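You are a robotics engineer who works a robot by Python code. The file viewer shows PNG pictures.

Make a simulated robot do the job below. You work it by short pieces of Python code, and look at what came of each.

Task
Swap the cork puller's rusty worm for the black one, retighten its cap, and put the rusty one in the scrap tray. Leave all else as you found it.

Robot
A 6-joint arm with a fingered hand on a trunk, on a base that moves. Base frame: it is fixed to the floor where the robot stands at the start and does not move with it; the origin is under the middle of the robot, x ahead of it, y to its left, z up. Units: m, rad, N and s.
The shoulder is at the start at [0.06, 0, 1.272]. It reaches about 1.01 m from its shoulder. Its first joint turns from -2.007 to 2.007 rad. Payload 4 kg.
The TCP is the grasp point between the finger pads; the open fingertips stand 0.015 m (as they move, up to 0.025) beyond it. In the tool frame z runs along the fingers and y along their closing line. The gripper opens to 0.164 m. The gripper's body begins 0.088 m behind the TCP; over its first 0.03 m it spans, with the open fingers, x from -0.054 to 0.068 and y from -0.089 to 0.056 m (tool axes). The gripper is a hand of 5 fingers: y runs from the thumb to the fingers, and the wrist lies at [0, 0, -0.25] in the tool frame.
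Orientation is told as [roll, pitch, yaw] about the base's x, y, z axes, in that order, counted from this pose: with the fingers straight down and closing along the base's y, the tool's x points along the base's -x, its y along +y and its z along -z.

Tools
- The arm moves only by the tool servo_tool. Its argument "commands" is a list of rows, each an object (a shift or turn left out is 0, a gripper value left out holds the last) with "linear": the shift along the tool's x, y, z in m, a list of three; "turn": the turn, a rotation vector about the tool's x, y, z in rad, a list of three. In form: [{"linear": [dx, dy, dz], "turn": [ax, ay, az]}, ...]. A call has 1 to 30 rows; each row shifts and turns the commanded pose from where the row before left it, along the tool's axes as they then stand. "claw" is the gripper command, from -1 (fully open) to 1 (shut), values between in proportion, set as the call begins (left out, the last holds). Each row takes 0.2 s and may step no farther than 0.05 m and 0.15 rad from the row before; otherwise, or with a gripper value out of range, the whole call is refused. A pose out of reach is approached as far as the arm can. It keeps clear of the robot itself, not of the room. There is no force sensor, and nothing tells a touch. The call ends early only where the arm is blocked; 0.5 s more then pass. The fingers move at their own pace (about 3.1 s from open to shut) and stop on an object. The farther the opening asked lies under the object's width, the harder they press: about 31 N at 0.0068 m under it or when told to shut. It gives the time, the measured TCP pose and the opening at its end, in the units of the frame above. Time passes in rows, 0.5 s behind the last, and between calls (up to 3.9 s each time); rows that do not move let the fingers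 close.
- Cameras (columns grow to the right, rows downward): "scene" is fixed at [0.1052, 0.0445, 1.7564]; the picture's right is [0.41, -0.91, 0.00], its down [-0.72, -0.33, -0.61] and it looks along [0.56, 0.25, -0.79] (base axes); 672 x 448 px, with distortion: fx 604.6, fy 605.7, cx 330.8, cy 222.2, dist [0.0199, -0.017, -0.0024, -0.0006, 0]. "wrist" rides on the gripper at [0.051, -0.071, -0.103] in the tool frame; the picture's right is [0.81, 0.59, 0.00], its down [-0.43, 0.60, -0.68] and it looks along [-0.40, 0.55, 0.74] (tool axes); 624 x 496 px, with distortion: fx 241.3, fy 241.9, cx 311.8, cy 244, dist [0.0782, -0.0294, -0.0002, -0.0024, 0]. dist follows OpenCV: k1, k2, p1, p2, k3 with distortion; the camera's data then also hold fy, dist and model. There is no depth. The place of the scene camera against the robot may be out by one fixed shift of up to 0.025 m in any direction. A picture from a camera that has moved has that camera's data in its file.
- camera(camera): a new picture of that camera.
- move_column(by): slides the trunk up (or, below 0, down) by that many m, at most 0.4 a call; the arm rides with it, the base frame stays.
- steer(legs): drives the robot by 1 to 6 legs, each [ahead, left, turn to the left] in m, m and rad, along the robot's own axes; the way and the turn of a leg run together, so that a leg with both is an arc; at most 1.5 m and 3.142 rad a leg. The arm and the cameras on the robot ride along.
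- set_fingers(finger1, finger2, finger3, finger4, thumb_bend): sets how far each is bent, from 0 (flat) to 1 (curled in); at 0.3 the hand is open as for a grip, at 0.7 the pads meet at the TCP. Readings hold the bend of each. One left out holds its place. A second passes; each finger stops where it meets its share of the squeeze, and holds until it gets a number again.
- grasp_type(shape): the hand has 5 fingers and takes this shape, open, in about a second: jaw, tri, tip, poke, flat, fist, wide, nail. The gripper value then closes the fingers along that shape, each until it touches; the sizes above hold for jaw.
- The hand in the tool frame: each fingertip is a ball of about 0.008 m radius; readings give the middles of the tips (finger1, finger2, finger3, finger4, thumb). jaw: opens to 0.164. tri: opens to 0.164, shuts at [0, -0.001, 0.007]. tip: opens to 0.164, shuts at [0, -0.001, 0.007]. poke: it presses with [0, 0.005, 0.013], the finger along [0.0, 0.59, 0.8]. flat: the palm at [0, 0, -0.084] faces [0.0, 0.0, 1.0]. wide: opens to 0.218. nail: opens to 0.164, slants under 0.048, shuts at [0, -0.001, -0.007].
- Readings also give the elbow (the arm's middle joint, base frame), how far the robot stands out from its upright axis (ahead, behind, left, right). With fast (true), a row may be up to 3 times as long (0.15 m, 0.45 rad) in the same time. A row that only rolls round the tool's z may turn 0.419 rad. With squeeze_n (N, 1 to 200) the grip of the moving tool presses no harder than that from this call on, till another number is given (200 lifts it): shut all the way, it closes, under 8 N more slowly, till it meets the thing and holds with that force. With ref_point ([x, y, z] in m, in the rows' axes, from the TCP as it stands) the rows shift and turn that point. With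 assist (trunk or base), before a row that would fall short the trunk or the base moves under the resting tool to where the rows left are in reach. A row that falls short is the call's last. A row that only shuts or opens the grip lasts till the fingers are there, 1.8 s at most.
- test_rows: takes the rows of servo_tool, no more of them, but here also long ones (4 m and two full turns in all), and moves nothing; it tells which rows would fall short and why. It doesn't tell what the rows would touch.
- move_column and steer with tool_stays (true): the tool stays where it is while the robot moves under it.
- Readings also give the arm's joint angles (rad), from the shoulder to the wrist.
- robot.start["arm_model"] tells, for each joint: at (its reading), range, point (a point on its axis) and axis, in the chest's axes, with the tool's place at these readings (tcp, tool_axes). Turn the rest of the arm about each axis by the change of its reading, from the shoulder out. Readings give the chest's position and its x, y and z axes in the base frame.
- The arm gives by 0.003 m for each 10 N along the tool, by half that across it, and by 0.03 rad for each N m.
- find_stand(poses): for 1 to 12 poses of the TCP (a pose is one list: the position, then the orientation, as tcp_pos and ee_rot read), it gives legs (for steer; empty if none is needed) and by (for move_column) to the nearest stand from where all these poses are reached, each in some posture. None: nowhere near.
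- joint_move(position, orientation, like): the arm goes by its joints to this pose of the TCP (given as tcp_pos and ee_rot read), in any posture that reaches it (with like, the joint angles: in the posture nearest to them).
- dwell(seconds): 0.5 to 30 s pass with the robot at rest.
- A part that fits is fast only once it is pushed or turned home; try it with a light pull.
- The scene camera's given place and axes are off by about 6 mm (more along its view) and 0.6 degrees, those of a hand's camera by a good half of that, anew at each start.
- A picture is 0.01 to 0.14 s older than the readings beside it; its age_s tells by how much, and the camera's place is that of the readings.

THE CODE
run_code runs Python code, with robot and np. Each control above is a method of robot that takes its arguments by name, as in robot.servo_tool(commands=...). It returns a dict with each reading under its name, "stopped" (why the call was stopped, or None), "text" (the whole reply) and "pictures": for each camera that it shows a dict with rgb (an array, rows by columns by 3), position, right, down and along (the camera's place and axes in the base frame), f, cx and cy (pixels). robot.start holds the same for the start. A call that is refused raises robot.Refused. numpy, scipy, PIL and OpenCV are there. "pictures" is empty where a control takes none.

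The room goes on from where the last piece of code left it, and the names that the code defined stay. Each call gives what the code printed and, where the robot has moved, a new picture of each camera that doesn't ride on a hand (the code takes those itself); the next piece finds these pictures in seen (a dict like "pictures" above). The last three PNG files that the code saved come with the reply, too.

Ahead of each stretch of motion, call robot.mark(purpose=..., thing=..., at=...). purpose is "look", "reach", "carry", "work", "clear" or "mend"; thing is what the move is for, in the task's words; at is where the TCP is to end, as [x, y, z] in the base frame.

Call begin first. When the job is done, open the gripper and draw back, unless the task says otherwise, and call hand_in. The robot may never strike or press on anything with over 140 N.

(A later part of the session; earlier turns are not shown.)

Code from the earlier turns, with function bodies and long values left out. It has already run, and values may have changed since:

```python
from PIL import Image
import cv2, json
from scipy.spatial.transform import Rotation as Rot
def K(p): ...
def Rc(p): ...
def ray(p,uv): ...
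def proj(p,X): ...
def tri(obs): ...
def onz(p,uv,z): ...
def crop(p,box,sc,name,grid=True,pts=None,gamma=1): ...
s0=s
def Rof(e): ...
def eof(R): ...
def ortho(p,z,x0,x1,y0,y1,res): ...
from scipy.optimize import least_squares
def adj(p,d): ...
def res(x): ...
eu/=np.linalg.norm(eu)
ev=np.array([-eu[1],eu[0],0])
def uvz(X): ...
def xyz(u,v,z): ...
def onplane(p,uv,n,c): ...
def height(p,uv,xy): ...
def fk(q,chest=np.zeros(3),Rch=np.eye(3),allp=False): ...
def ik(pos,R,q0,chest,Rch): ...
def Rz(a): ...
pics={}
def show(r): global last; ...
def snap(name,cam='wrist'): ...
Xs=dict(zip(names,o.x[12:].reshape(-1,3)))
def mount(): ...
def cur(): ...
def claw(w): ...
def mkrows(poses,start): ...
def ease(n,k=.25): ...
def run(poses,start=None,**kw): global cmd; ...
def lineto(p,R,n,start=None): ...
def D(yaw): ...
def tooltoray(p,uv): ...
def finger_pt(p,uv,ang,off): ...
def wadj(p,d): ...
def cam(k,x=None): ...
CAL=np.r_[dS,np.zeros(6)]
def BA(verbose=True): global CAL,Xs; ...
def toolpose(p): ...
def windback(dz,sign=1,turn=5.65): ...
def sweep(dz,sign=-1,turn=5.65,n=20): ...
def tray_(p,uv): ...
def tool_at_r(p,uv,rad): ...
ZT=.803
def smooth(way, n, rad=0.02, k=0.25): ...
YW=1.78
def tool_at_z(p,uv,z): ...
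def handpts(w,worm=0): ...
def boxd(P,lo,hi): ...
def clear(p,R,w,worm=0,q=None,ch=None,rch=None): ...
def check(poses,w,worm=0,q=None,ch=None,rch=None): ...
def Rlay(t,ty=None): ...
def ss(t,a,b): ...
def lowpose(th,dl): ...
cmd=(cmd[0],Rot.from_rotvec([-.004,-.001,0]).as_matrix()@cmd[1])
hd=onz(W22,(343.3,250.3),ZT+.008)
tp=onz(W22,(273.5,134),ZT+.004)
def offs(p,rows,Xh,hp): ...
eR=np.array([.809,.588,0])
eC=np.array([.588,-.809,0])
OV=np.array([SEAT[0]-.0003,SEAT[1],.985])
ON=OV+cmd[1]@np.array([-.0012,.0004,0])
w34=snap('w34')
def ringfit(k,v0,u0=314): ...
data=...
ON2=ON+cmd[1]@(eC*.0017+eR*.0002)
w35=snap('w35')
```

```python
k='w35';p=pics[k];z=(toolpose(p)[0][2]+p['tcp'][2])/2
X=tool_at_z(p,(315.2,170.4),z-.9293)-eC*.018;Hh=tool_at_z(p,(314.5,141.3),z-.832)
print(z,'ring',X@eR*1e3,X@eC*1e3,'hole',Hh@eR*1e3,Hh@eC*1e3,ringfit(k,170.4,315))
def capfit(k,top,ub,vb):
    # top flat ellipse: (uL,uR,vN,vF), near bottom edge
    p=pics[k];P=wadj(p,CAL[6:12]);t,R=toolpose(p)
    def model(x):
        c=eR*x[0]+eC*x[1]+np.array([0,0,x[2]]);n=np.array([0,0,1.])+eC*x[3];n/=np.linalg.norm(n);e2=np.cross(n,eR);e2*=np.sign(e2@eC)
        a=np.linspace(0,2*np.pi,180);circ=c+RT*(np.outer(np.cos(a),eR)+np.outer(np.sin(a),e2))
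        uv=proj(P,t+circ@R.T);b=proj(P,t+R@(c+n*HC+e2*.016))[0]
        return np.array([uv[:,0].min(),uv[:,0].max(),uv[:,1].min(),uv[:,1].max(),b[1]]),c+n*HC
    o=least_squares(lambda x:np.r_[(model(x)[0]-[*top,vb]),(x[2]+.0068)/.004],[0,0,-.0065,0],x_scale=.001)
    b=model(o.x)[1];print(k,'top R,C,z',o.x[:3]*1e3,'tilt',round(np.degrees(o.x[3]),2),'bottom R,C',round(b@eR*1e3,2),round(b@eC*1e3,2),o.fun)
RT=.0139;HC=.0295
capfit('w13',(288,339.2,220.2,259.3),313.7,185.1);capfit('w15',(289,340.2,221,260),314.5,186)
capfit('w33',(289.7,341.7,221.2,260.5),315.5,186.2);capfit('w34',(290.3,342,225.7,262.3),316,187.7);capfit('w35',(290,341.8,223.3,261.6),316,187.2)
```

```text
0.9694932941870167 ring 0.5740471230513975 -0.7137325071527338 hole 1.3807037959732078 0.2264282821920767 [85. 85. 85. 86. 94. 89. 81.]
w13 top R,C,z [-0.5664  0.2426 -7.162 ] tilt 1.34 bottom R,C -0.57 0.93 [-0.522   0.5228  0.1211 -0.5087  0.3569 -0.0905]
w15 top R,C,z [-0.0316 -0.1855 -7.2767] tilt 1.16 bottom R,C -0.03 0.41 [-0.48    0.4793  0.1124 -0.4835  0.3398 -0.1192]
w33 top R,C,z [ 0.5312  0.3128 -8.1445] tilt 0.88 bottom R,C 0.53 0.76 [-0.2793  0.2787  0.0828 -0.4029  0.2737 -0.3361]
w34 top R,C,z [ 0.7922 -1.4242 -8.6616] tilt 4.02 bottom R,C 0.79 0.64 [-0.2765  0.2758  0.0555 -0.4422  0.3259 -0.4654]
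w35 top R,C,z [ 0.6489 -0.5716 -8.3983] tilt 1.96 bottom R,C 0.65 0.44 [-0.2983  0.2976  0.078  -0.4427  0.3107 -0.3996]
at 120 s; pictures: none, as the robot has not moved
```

```python
ON3=ON2+cmd[1]@(eC*.0011+eR*.0001)
robot.mark(purpose='carry',thing="cork puller's cap",at=[float(ON3[0]),float(ON3[1]),.961])
r=run([(np.r_[ON3[:2],z],D(YW)) for z in(.9695,.968,.966,.964,.962,.962)])
w36=snap('w36');print(toolpose(w36)[0]);crop(w36,(270,130,360,275),9,'a.png',gamma=.8)
```

```text
stopped None
time 121.5
tcp_pos [0.7029, 0.0001, 0.9619]
ee_rot [0.0, -0.006, 1.775]
gripper_width 0.0267
bend [0.65, 0.64, 0.64, 0.65, 0.64]
fingertips [[0.0178, -0.0053, 0.0059], [0.0125, 0.0173, 0.0062], [-0.0129, 0.0181, 0.005], [-0.0194, -0.0053, 0.0063], [0.0, -0.017, 0.0054]]
joint angles [0.145, 0.469, 0.0, 2.267, 0.017, 0.401, -2.913]
robot x, y, heading [0.3013, -0.2044, 0.595]
chest position [0.3018, -0.2039, 1.2711]
[0.7024 0.0004 0.9625]
at 122 s; pictures: scene, a.png
```

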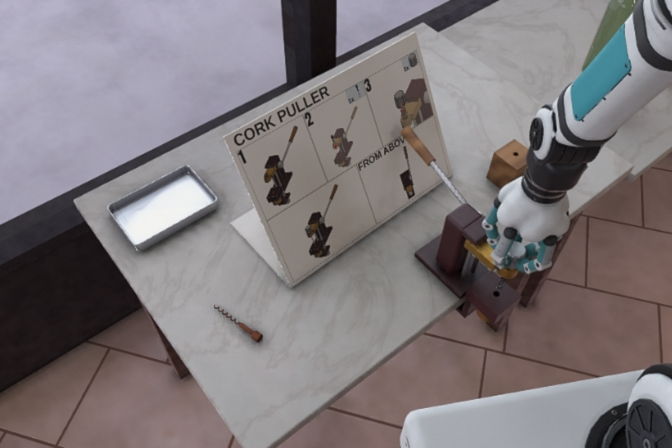

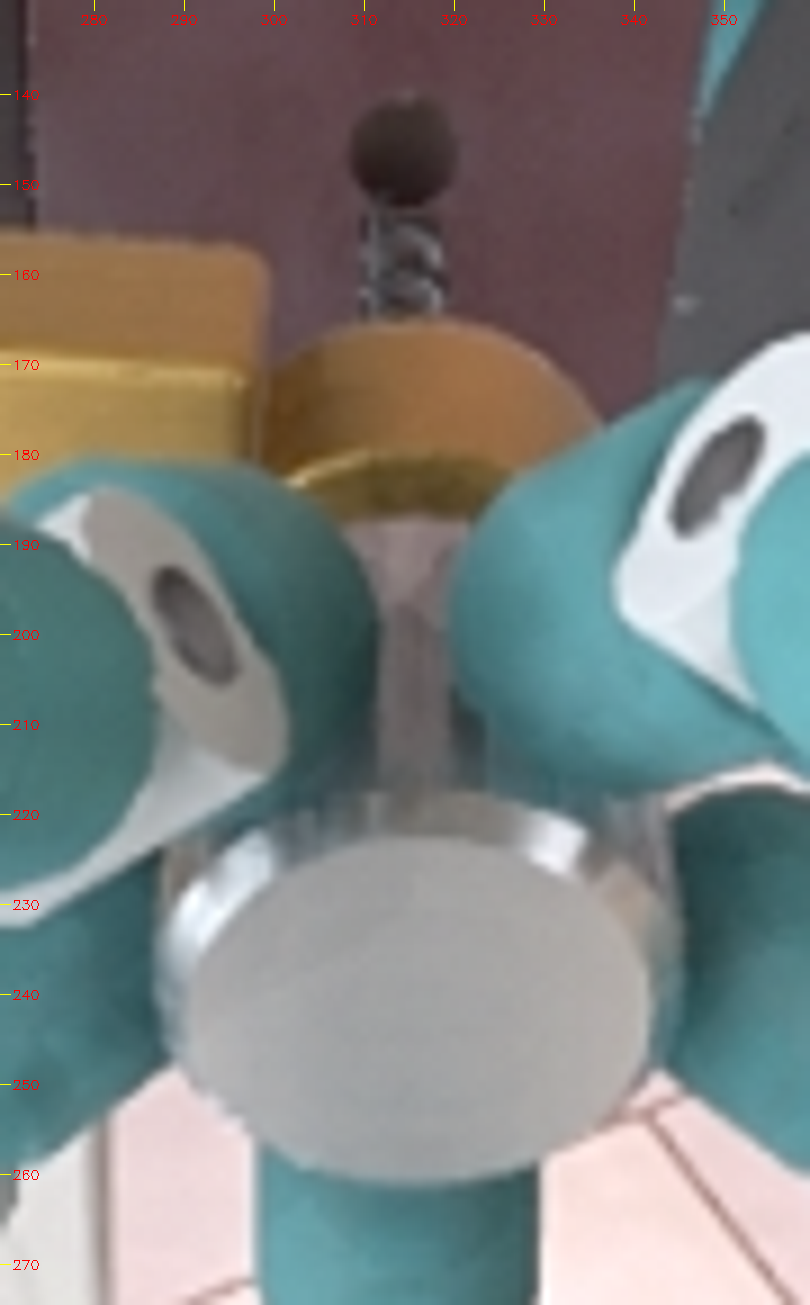

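```python
robot.mark(purpose='work',thing="cork puller's cap",at=[.7005,0,.955])
ts=np.diff(np.r_[0,ease(21,.2)])
pre=-eC*.0006
rows=[{'linear':[pre[0],pre[1],.0018]}]+[{'linear':[0,0,.0014*t],'turn':[0,0,5.72*t]} for t in ts]
r=robot.servo_tool(commands=rows,fast=True);show(r)
w37=snap('w37');print(toolpose(w37)[0]);crop(w37,(270,130,360,275),9,'a.png',gamma=.8)
```

```text
stopped None
time 126.3
tcp_pos [0.7013, 0.0015, 0.9597]
ee_rot [-0.006, -0.005, 2.335]
gripper_width 0.0267
bend [0.65, 0.64, 0.64, 0.65, 0.64]
fingertips [[0.0178, -0.0053, 0.0059], [0.0125, 0.0173, 0.0062], [-0.0125, 0.0167, 0.0051], [-0.0192, -0.0059, 0.0063], [0.0001, -0.0186, 0.0053]]
joint angles [0.143, 0.475, 0.0, 2.265, 0.017, 0.398, 2.813]
robot x, y, heading [0.3013, -0.2044, 0.595]
chest position [0.3015, -0.2041, 1.2712]
[0.7016 0.0008 0.9602]
at 126 s; pictures: scene, a.png
```

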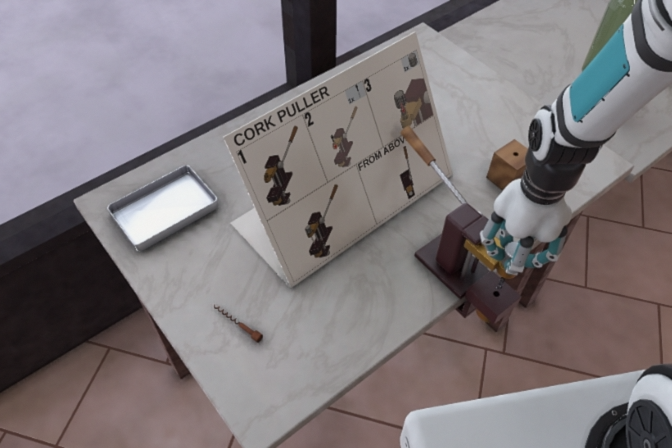

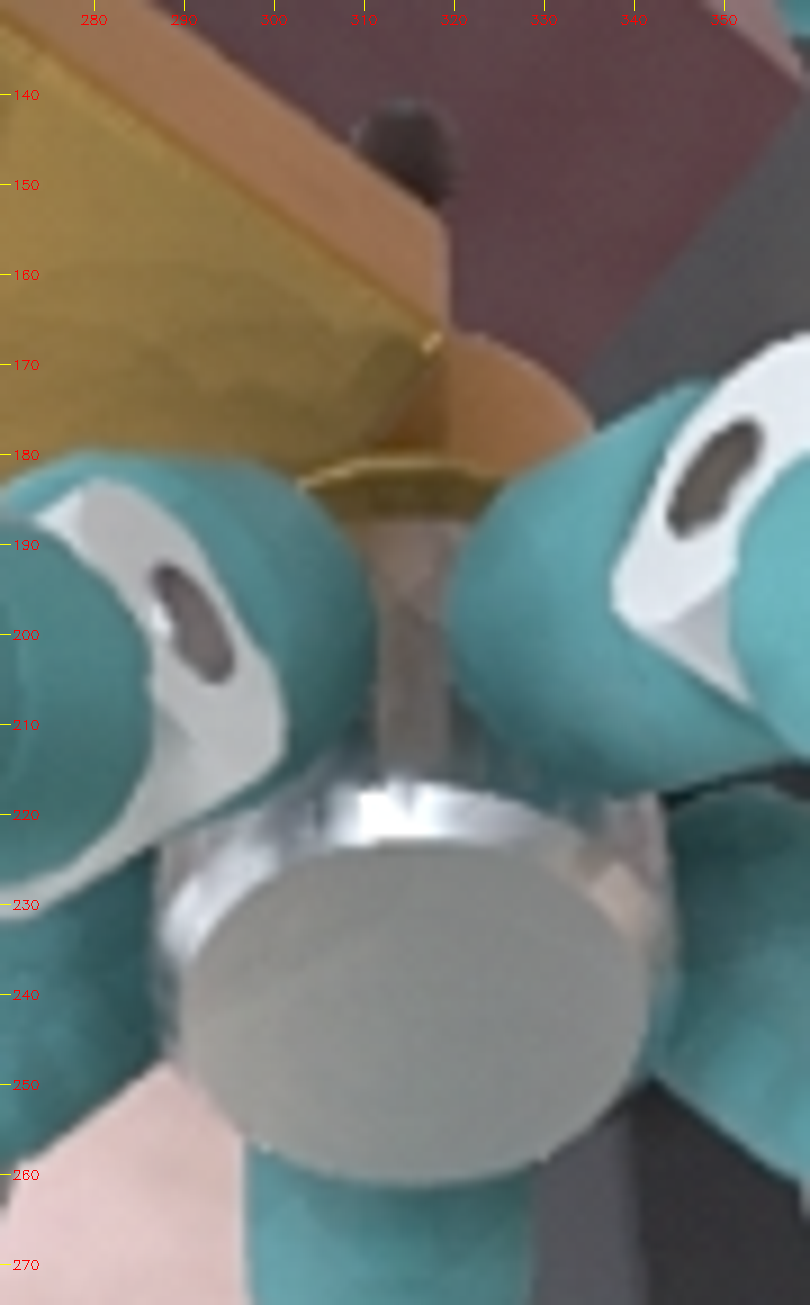

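```python
r=windback(-.0005,sign=-1,turn=5.72);show(r)
w38=snap('w38');crop(w38,(270,130,360,275),9,'a.png',gamma=.8)
```

```text
stopped None
time 131.5
tcp_pos [0.7022, 0.0003, 0.9601]
ee_rot [-0.003, -0.006, 1.776]
gripper_width 0.0472
bend [0.59, 0.59, 0.59, 0.59, 0.58]
fingertips [[0.03, -0.0092, 0.0069], [0.017, 0.0241, 0.0061], [-0.0192, 0.0251, 0.0063], [-0.0296, -0.0094, 0.0067], [0.0004, -0.0315, 0.0068]]
joint angles [0.145, 0.475, 0.0, 2.265, 0.014, 0.396, -2.911]
robot x, y, heading [0.3013, -0.2044, 0.595]
chest position [0.3014, -0.204, 1.2712]
at 132 s; pictures: scene, a.png
```

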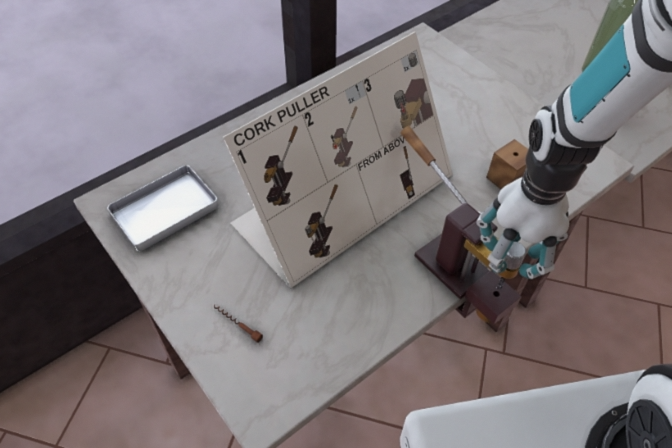

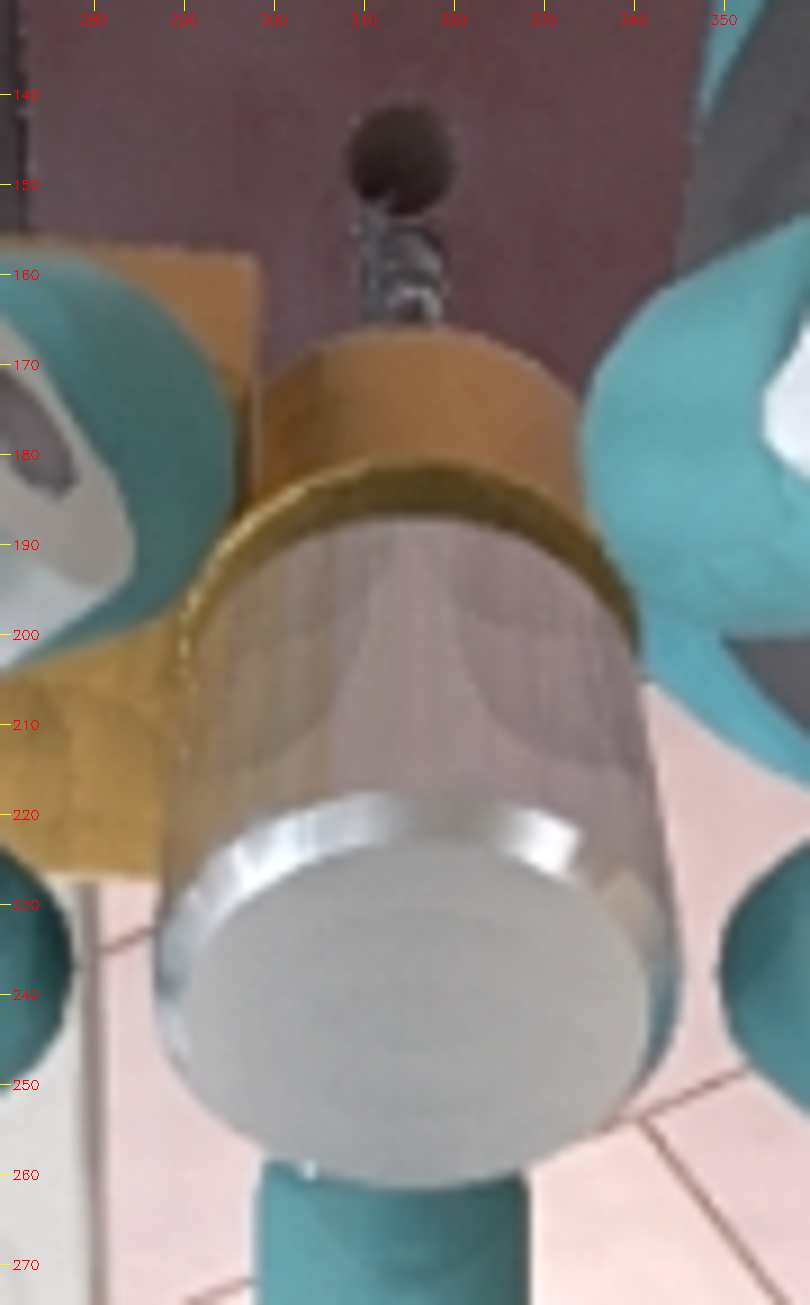

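```python
def sweep_cw(dz,turn=5.72,n=20,pre=(0,0,0)):
    robot.servo_tool(commands=[{'linear':[float(x) for x in pre]}],claw=1)
    ts=np.diff(np.r_[0,ease(n,.2)])
    return robot.servo_tool(commands=[{'linear':[0,0,dz*t],'turn':[0,0,turn*t]} for t in ts],fast=True)
def brief(r):print(r['stopped'],r['time'],r['tcp_pos'],r['ee_rot'],r['gripper_width'],r['joint angles'][-1])
r=sweep_cw(.0018,pre=eR*.0005);brief(r);snap('w39')
r=windback(-.0004,sign=-1,turn=5.72);brief(r);snap('w40')
r=sweep_cw(.0018);brief(r);snap('w41')
def strip(ks,name,box=(296,165,334,200),sc=10):
    ims=[]
    for k in ks:
        im=cv2.resize((255*(pics[k]['rgb'][box[1]:box[3],box[0]:box[2]]/255.)**.8).astype(np.uint8),None,fx=sc//2+1,fy=sc*2,interpolation=cv2.INTER_CUBIC)
        cv2.putText(im,k,(5,20),0,.6,(255,255,255),2)
        for v in range(170,box[3],5):y=int((v-box[1]+.5)*sc*2);cv2.line(im,(0,y),(14,y),(0,255,0));cv2.putText(im,str(v),(16,y+4),0,.4,(0,255,0))
        ims.append(im)
    Image.fromarray(np.hstack(ims)).save(name)
strip(['w4','w37','w39','w41','w38','w40'],'a.png')
```

```text
None 137.6 [0.7012, 0.0005, 0.9575] [-0.002, -0.003, 2.337] 0.0279 2.817
None 142.8 [0.7008, -0.0013, 0.9573] [-0.002, -0.005, 1.78] 0.0466 -2.913
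None 148.8 [0.7016, -0.0001, 0.9562] [-0.004, -0.001, 2.336] 0.0254 2.819
at 149 s; pictures: scene, a.png
```

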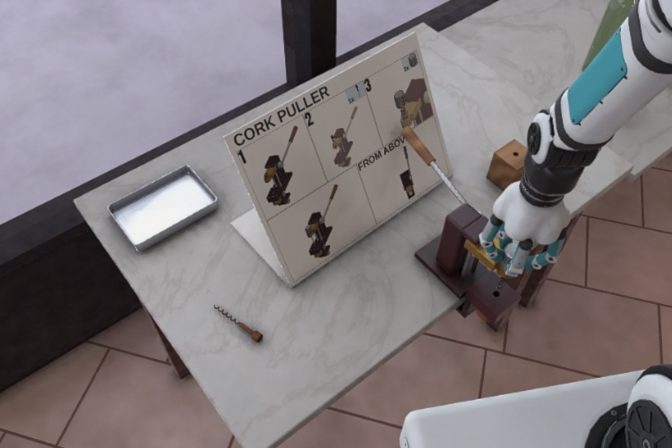

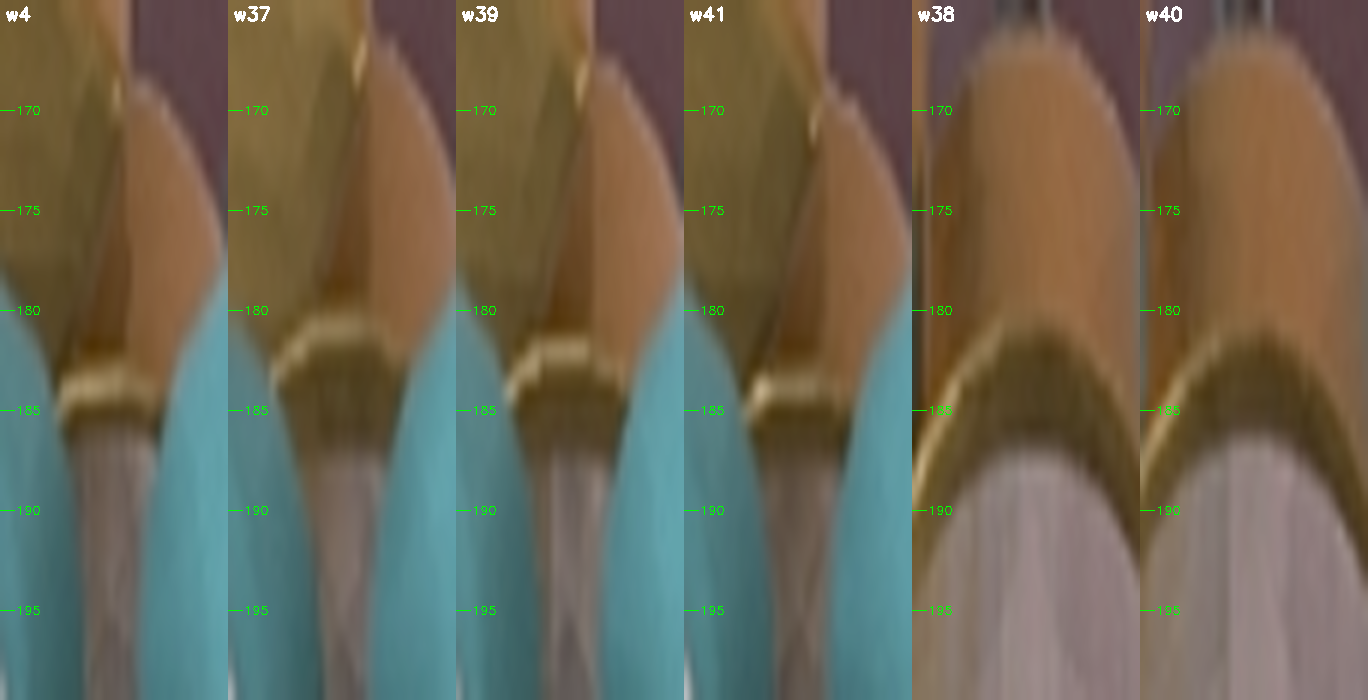

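```python
r=windback(-.0004,sign=-1,turn=5.72);brief(r);snap('w42')
robot.servo_tool(commands=[{'linear':[0,0,0]}],claw=1);snap('w43a')
ts=np.diff(np.r_[0,ease(22,.2)])
r=robot.servo_tool(commands=[{'linear':[0,0,.0016*t],'turn':[0,0,5.72*t]} for t in ts],fast=True);brief(r);snap('w43')
strip(['w4','w41','w43','w40','w42','w3'],'a.png')
crop(pics['w43'],(240,150,390,290),7,'b.png',gamma=.8);crop(pics['w41'],(240,150,390,290),7,'c.png',gamma=.8)
```

```text
None 154.0 [0.7022, -0.0012, 0.9564] [-0.005, -0.002, 1.782] 0.046 -2.902
None 160.1 [0.7006, 0.0, 0.953] [-0.004, -0.005, 2.334] 0.025 2.805
at 160 s; pictures: scene, a.png, b.png, c.png
```

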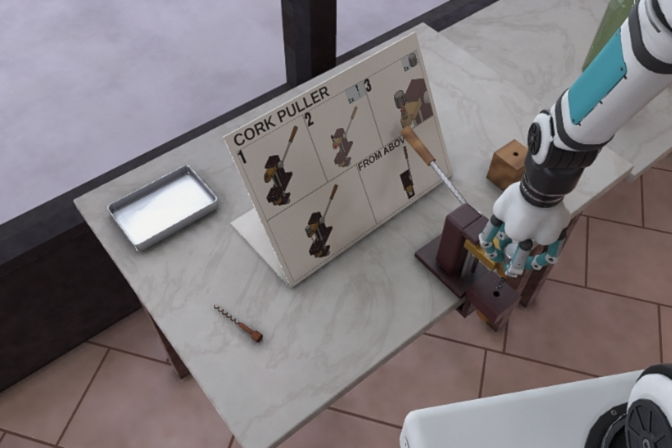

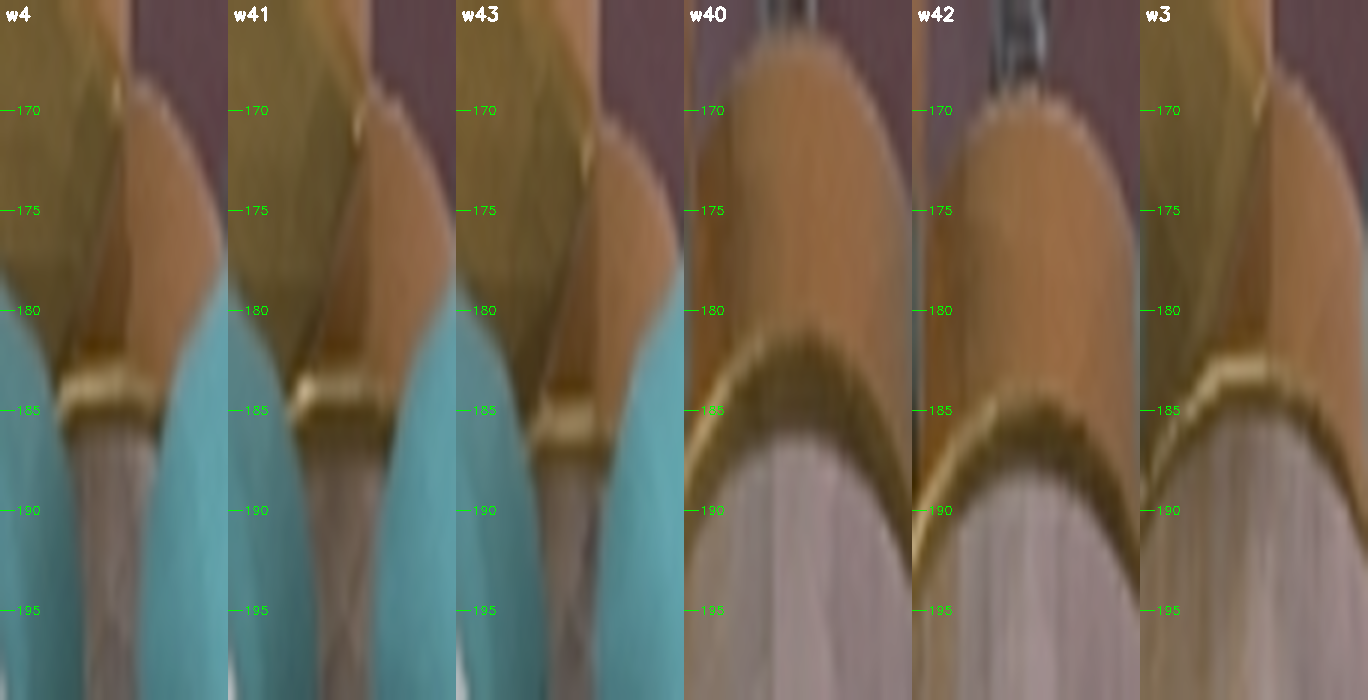

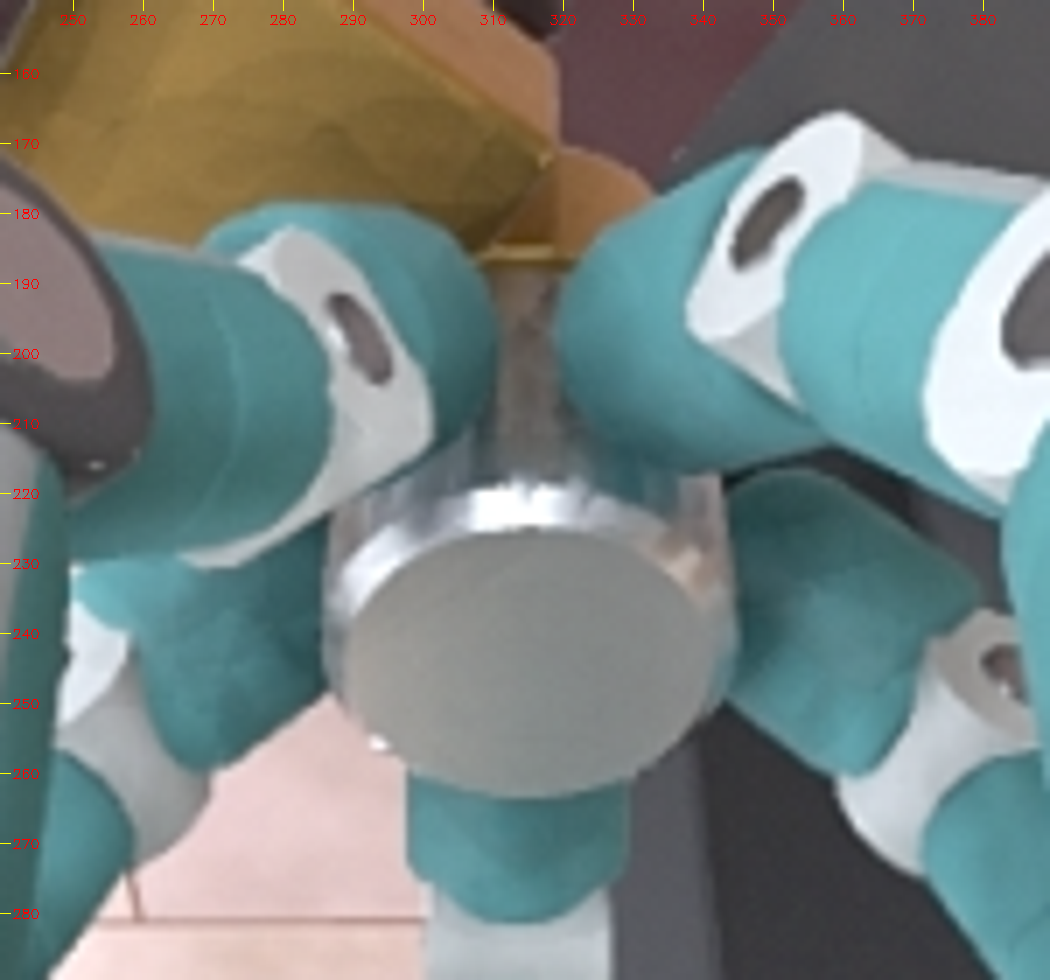

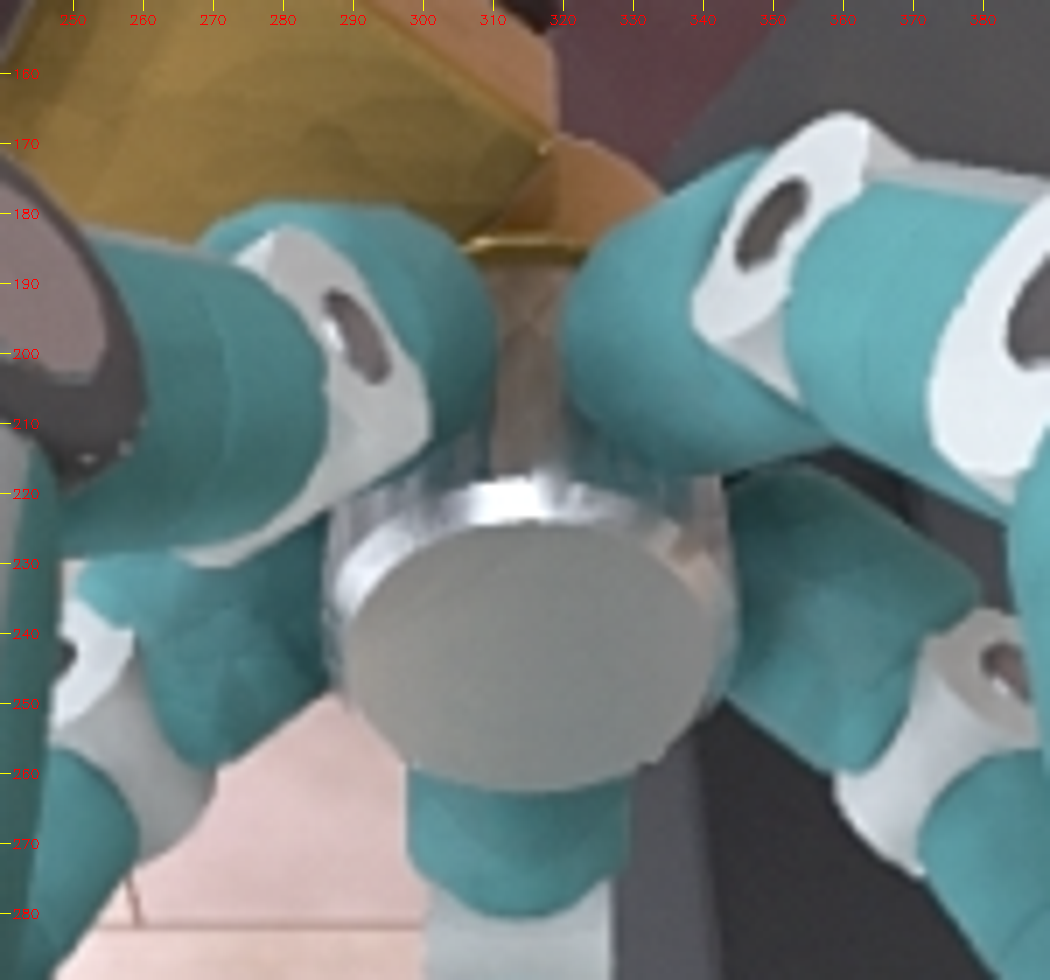

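```python
r=windback(-.0004,sign=-1,turn=5.72);brief(r);snap('w44')
r=robot.servo_tool(commands=[{'linear':[0,0,0]}],claw=1);brief(r);last=r;snap('t0')
y_start=(r['ee_rot'][2]+eof(toolpose(pics['t0'])[1])[2])/2;tot=0;q_start=r['joint angles'][-1]
def stage(a,name):
    global tot,last
    n=max(3,int(np.ceil(a/.22)));ts=np.diff(np.r_[0,ease(n,.25)])
    r=robot.servo_tool(commands=[{'turn':[0,0,a*t]} for t in ts]);tot+=a;last=r;p=snap(name)
    wr=lambda x:(x+np.pi)%(2*np.pi)-np.pi
    lag=[wr(y-(y_start-tot)) for y in (r['ee_rot'][2],eof(toolpose(p)[1])[2])]
    print(name,round(tot,2),'lag',np.round(lag,4),'q7 lag',round(q_start+tot-r['joint angles'][-1],4),r['tcp_pos'],r['gripper_width'],r['stopped']);return np.mean(lag)
l=stage(2.0,'t1')
if l<.012:l=stage(.8,'t2')
ks=[k for k in('t0','t1','t2') if k in pics]
Image.fromarray(np.hstack([cv2.resize(pics[k]['rgb'][170:270,280:350],None,fx=7,fy=7,interpolation=cv2.INTER_CUBIC) for k in ks])).save('a.png')
```

```text
None 165.3 [0.7018, 0.0006, 0.9552] [-0.006, 0.0, 1.783] 0.0474 -2.896
None 166.8 [0.7006, 0.001, 0.9547] [-0.005, 0.0, 1.777] 0.0264 -2.892
t1 2.0 lag [-0.0041 -0.0039] q7 lag 0.017 [0.6994, -0.0014, 0.9528] 0.0263 None
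t2 2.8 lag [0.0129 0.011 ] q7 lag 0.018 [0.6991, -0.0018, 0.9524] 0.0257 None
at 170 s; pictures: scene, a.png
```

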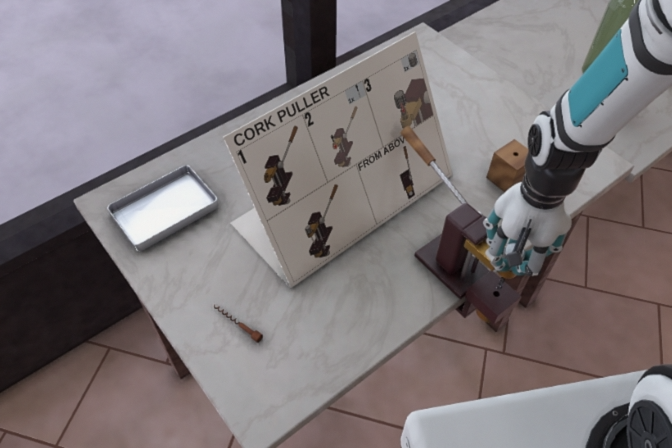

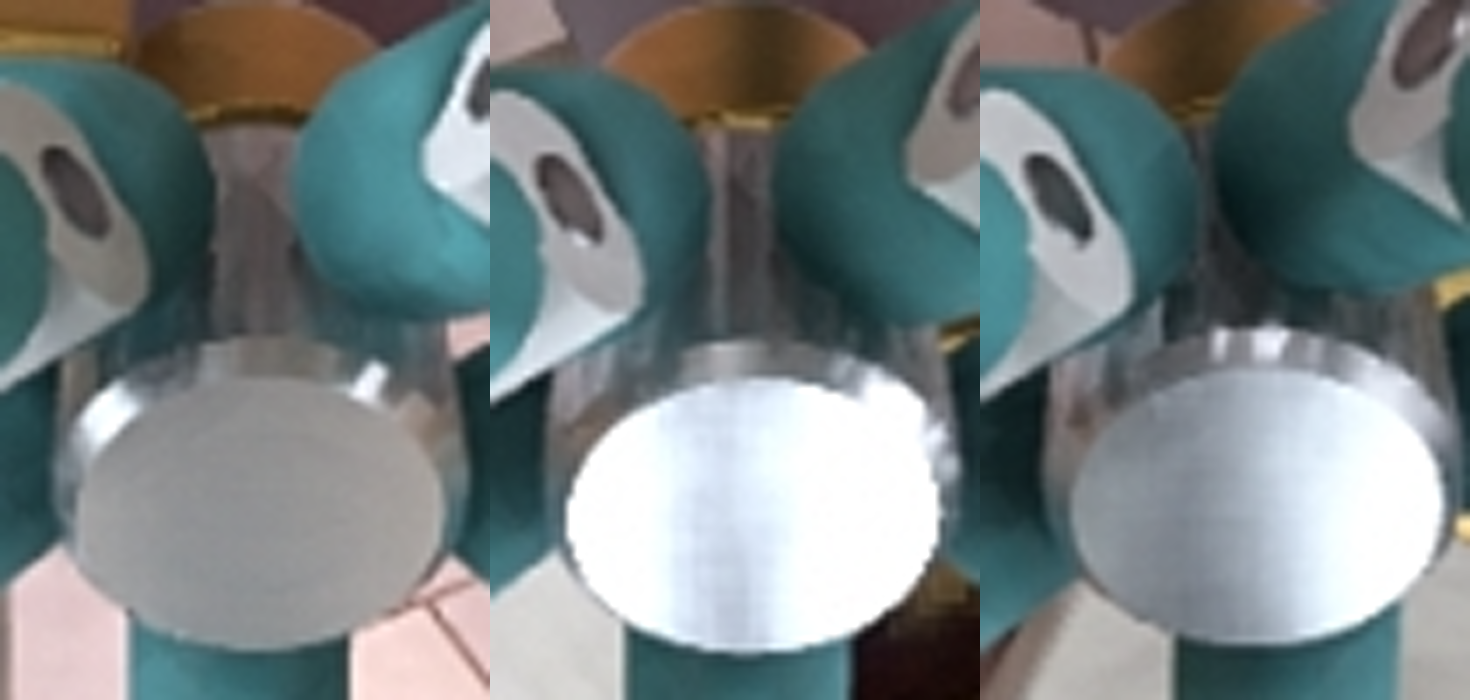

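```python
print(last['fingertips'],last['bend'])
l=stage(.45,'t3');print(last['fingertips'],last['bend'])
Image.fromarray(np.hstack([cv2.resize(pics[k]['rgb'][150:290,255:375],None,fx=4,fy=4,interpolation=cv2.INTER_CUBIC) for k in ('t1','t2','t3')])).save('a.png')
```

```text
[[0.0173, -0.0108, 0.0052], [0.0162, 0.0138, 0.0049], [-0.0055, 0.0203, 0.0048], [-0.0179, -0.0021, 0.0046], [0.0007, -0.0177, 0.0061]] [0.65, 0.64, 0.65, 0.66, 0.64]
t3 3.25 lag [0.0269 0.0273] q7 lag 0.023 [0.6974, 0.0003, 0.9534] 0.0254 None
[[0.0113, -0.0139, 0.0029], [0.0177, 0.0077, 0.0036], [-0.0021, 0.0219, 0.0043], [-0.0208, 0.0027, 0.0038], [-0.0003, -0.0167, 0.0047]] [0.68, 0.66, 0.66, 0.66, 0.64]
at 172 s; pictures: scene, a.png
```

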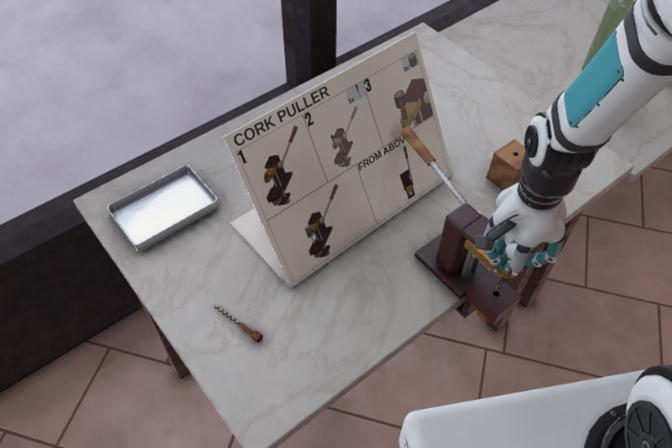

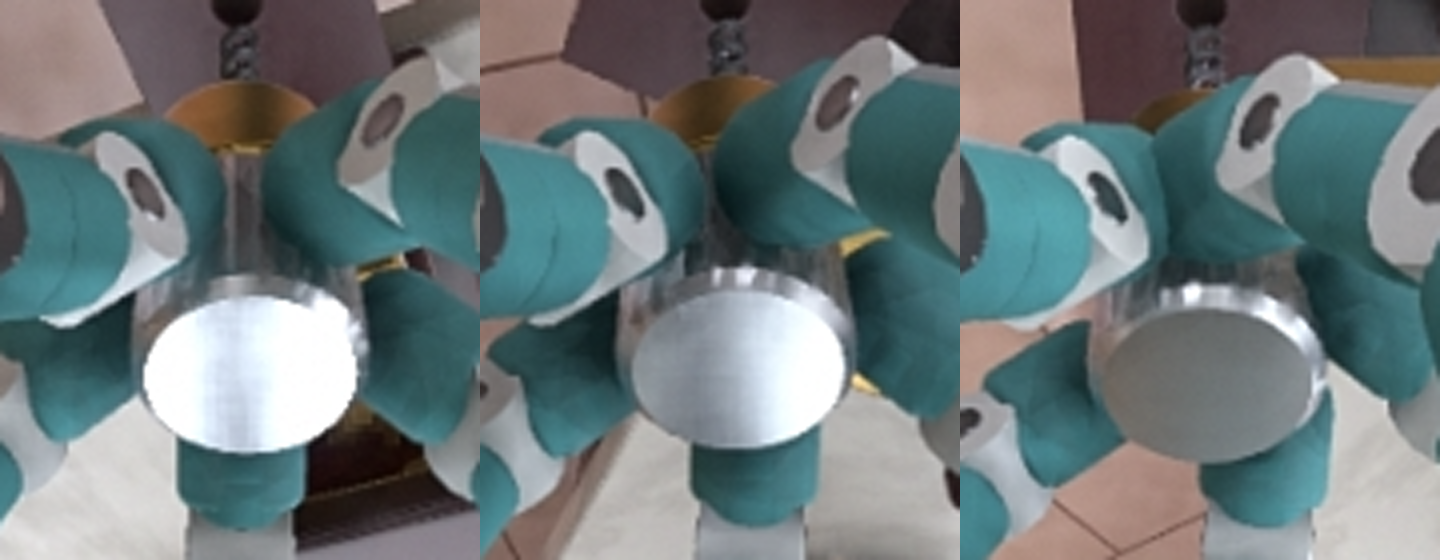

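```python
robot.mark(purpose='clear',thing="cork puller's cap",at=[.70,0,1.03])
r=robot.servo_tool(commands=[{'linear':[0,0,-h]} for h in (0,.001,.001,.004,.012,.02,.02,.012,.005)],claw=claw(.046));show(r)
w45=snap('w45');crop(w45,(260,100,370,220),9,'a.png',gamma=.8)
s13=dict(robot.camera(camera='scene')['pictures']['scene']);pics['s13']=s13
a=cv2.resize(s0['rgb'][235:300,485:535],None,fx=12,fy=12,interpolation=cv2.INTER_CUBIC);b=cv2.resize(s13['rgb'][235:300,485:535],None,fx=12,fy=12,interpolation=cv2.INTER_CUBIC)
Image.fromarray(np.hstack([a,b])).save('b.png')
crop(s13,(95,155,230,265),9,'c.png')
```

```text
stopped None
time 174.7
tcp_pos [0.7017, -0.0011, 1.0303]
ee_rot [0.002, 0.003, -1.47]
gripper_width 0.046
bend [0.59, 0.59, 0.59, 0.59, 0.59]
fingertips [[0.0294, -0.0102, 0.0073], [0.0189, 0.0254, 0.0063], [-0.0176, 0.0251, 0.0068], [-0.0288, -0.0087, 0.0072], [0.0, -0.0308, 0.0069]]
joint angles [0.143, 0.284, 0.0, 2.281, 0.005, 0.572, 0.344]
robot x, y, heading [0.3013, -0.2044, 0.595]
chest position [0.3007, -0.2039, 1.2718]
at 175 s; pictures: scene, a.png, b.png, c.png
```

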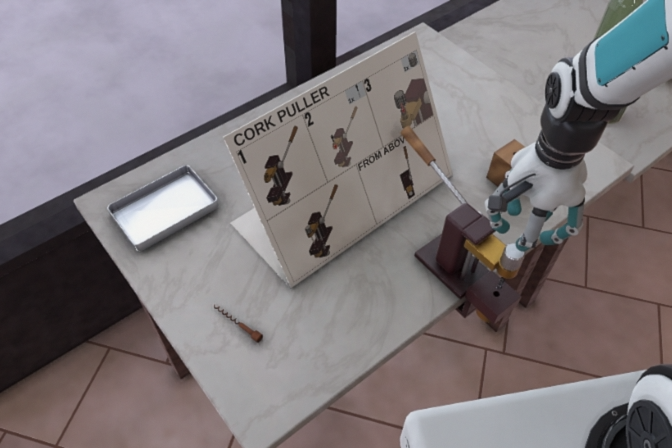

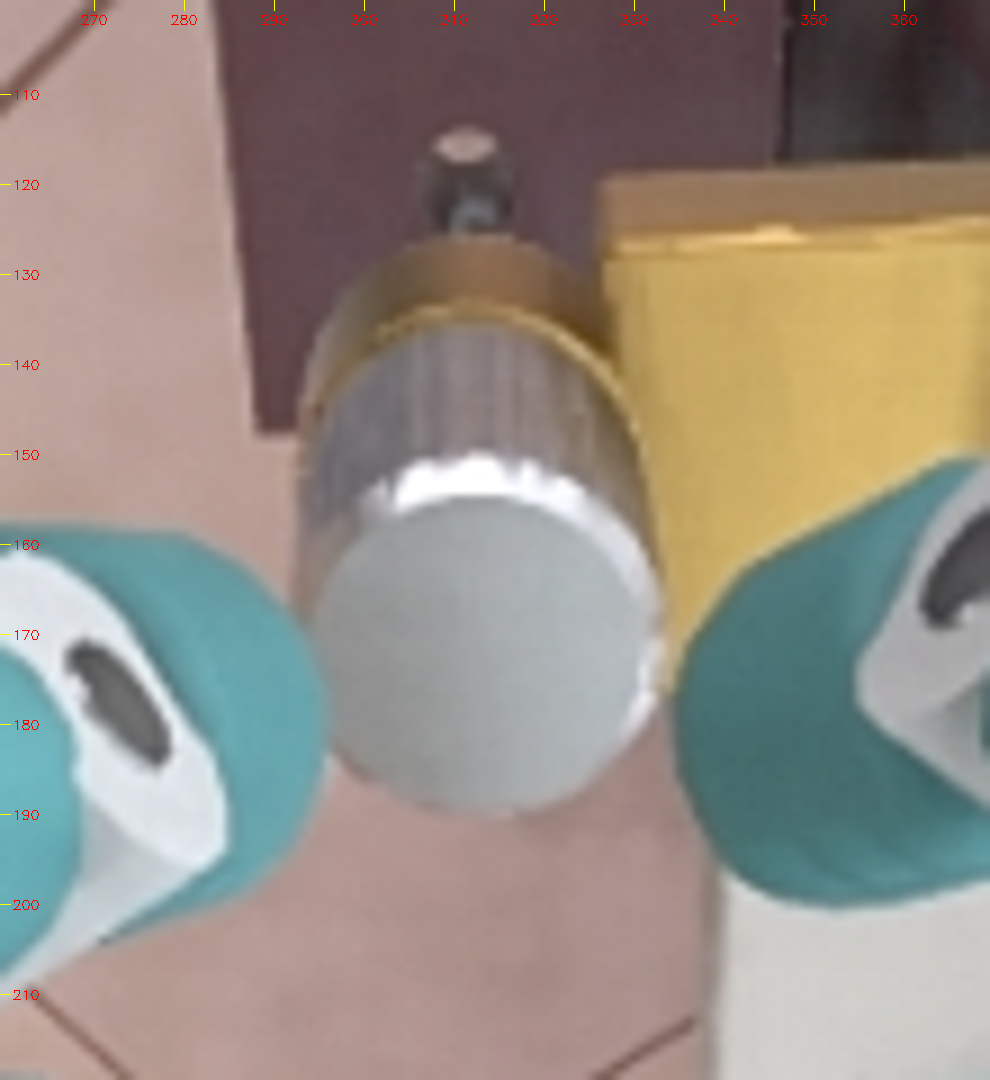

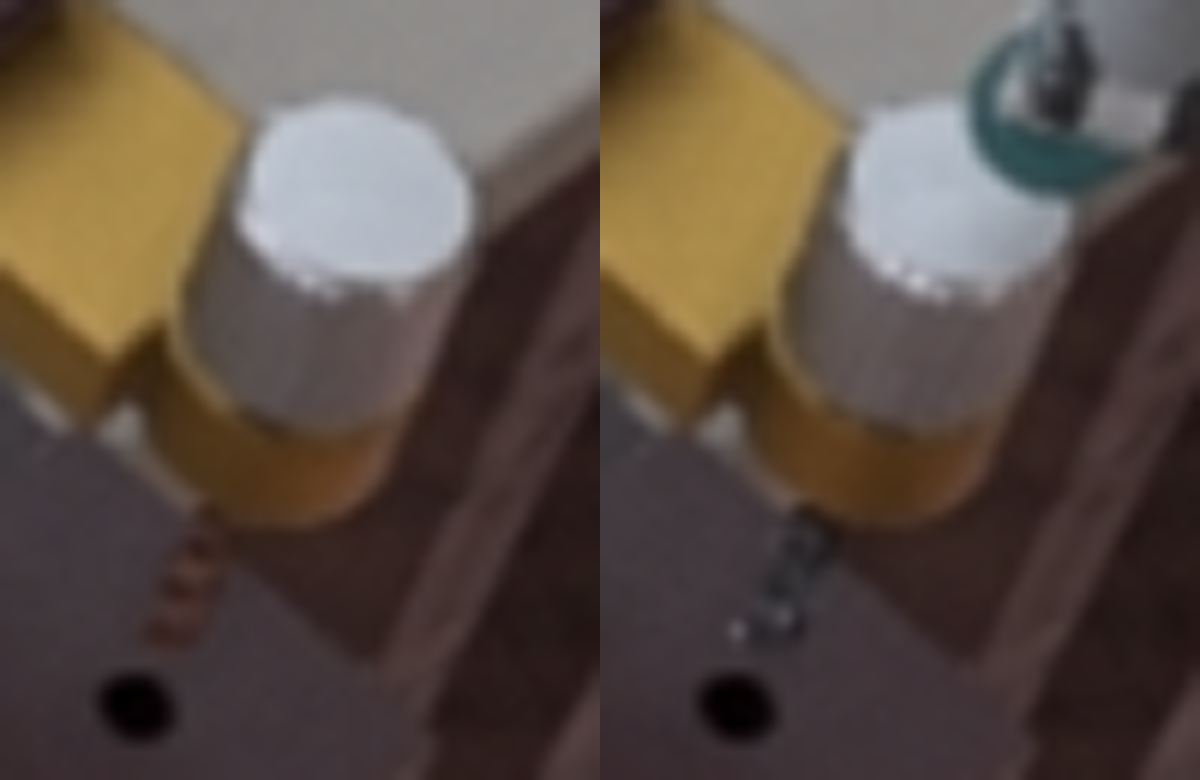

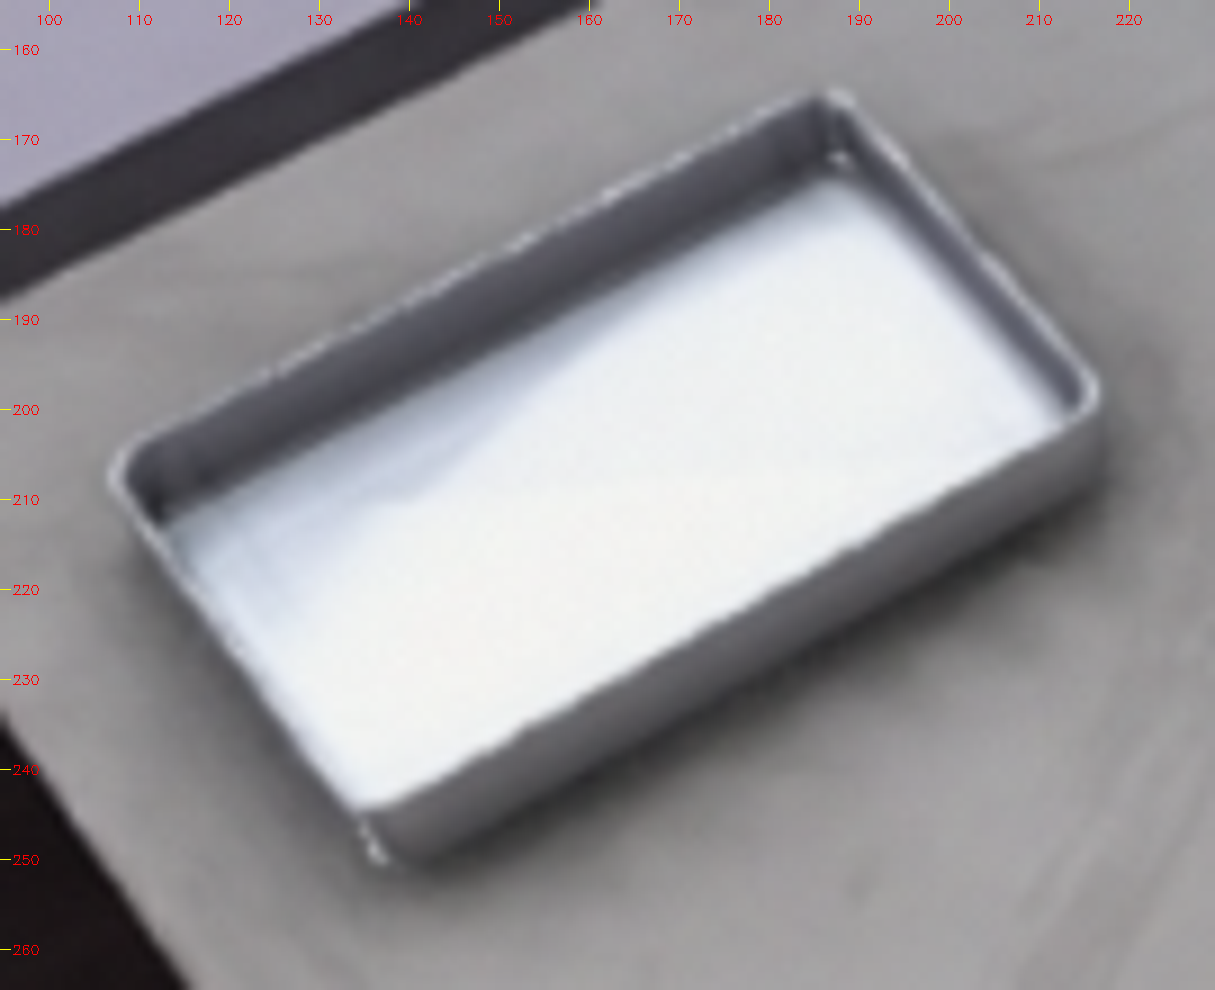

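```python
SC=cam('s13')
fb=[uvz(onz(SC,uv,ZT)) for uv in [(142,250.3),(215,209.5)]];print('front bottom',fb)
vf=np.mean([f[1] for f in fb]);rim=onplane(SC,(175,222),ev,vf-.001);print('rim',rim);ZR=rim[2]
TC=np.array([uvz(onz(SC,uv,ZR)) for uv in [(135,246.5),(218.5,198.5),(187,163.5),(105.5,206)]]);print(TC,TC.mean(0))
print('w20 corner',uvz(onz(cam('w20'),(263,56),ZT)),uvz(onz(cam('w20'),(246,42),ZR)))
hd_s=onz(SC,(259.8,338),ZT+.008);tp_s=onz(SC,(214.8,305),ZT+.004);print(hd_s,tp_s,hd,tp,np.degrees(np.arctan2(*(tp_s-hd_s)[1::-1])),np.degrees(np.arctan2(*(tp-hd)[1::-1])))
print('leg',[onz(cam('w0'),uv,0) for uv in [(382.5,132.5),(391,131),(382.5,142)]])
print('card TL',uvz(onplane(SC,(223.5,136),eu,uvz(Xs['cardL'])[0])),uvz(Xs['cardL']))
print('base rim',[np.linalg.norm(onz(cam('w0'),uv,z)[:2]) for uv,z in [((402,86),.05),((402,86),.15),((445,99),.05),((445,99),.15)]])
```

```text
front bottom [array([0.186 , 0.8033, 0.803 ]), array([0.3438, 0.8035, 0.803 ])]
rim [0.6053 0.5879 0.8304]
[[0.1763 0.7974 0.8304]
 [0.3551 0.8014 0.8304]
 [0.3533 0.9184 0.8304]
 [0.1757 0.9169 0.8304]] [0.2651 0.8585 0.8304]
w20 corner [0.1857 0.8046 0.803 ] [0.1906 0.7928 0.8304]
[0.4678 0.3368 0.811 ] [0.493  0.4393 0.807 ] [0.4696 0.3408 0.811 ] [0.4975 0.4413 0.807 ] 76.19851630911333 74.46464046842235
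leg [array([0.3984, 0.2994, 0.    ]), array([0.3629, 0.3172, 0.    ]), array([0.4164, 0.3403, 0.    ])]
card TL [0.3576 0.7298 1.0516] [0.3576 0.5688 0.803 ]
base rim [np.float64(0.308198524289391), np.float64(0.3067129054157703), np.float64(0.33907358796304365), np.float64(0.3110320785650009)]
at 175 s; pictures: none, as the robot has not moved
```

```python
WD=np.radians(75.3);wd=np.array([np.cos(WD),np.sin(WD),0]);HW=(hd_s+hd)/2+wd*.0085;YR=WD-np.pi/2
robot.mark(purpose='reach',thing="rusty worm",at=[float(HW[0]),float(HW[1]),.819])
r=robot.steer(legs=[[.095,.134,0]]);show(r)
CH=np.array(r['chest position']);RCH=Rz(r['robot x, y, heading'][2]);SH=CH+RCH@np.array([.0586,0,0])
c0=cur();cmd=((c0[0]+np.array(r['tcp_pos']))/2,Rot.from_matrix([c0[1],Rof(r['ee_rot'])]).mean().as_matrix());y0=eof(cmd[1])[2]
hovR=np.array([HW[0],HW[1],.855])
P,ts=smooth([cmd[0],xyz(.33,.50,1.02),hovR+[0,0,.05],hovR],15,rad=.1,k=.25)
poses=[(p,D(y0+(YR-y0)*t)) for p,t in zip(P,ts)]
check(poses,.046)
```

```text
stopped None
time 176.6
tcp_pos [0.7066, 0.1645, 1.0308]
ee_rot [0.002, 0.002, -1.468]
gripper_width 0.046
bend [0.59, 0.59, 0.59, 0.59, 0.59]
fingertips [[0.0294, -0.0102, 0.0073], [0.0189, 0.0254, 0.0063], [-0.0176, 0.0251, 0.0068], [-0.0288, -0.0087, 0.0072], [0.0, -0.0308, 0.0069]]
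joint angles [0.143, 0.286, 0.0, 2.281, 0.005, 0.572, 0.344]
robot x, y, heading [0.3053, -0.0399, 0.594]
chest position [0.3071, -0.0402, 1.2721]
{'table': 0.035, 'column': 0.0653, 'lever': 0.0899, 'carr': 0.1019, 'cap': 0.1443, 'block': 0.2793, 'card': 0.0729} ikerr 0.0
qmin [-0.6636  0.2215  0.      2.2204 -0.001   0.1513 -0.059 ] 
qmax [0.1154 0.7708 0.     2.4266 0.0024 0.5679 0.3486] 
qend [-0.6636  0.7708  0.      2.2204  0.0024  0.1513 -0.059 ] 
maxstep [0.0917 0.0947 0.     0.0435 0.0004 0.0542 0.0641]
15 rows 0.03213818705617279 0.09847661231606783
at 177 s; pictures: scene
```

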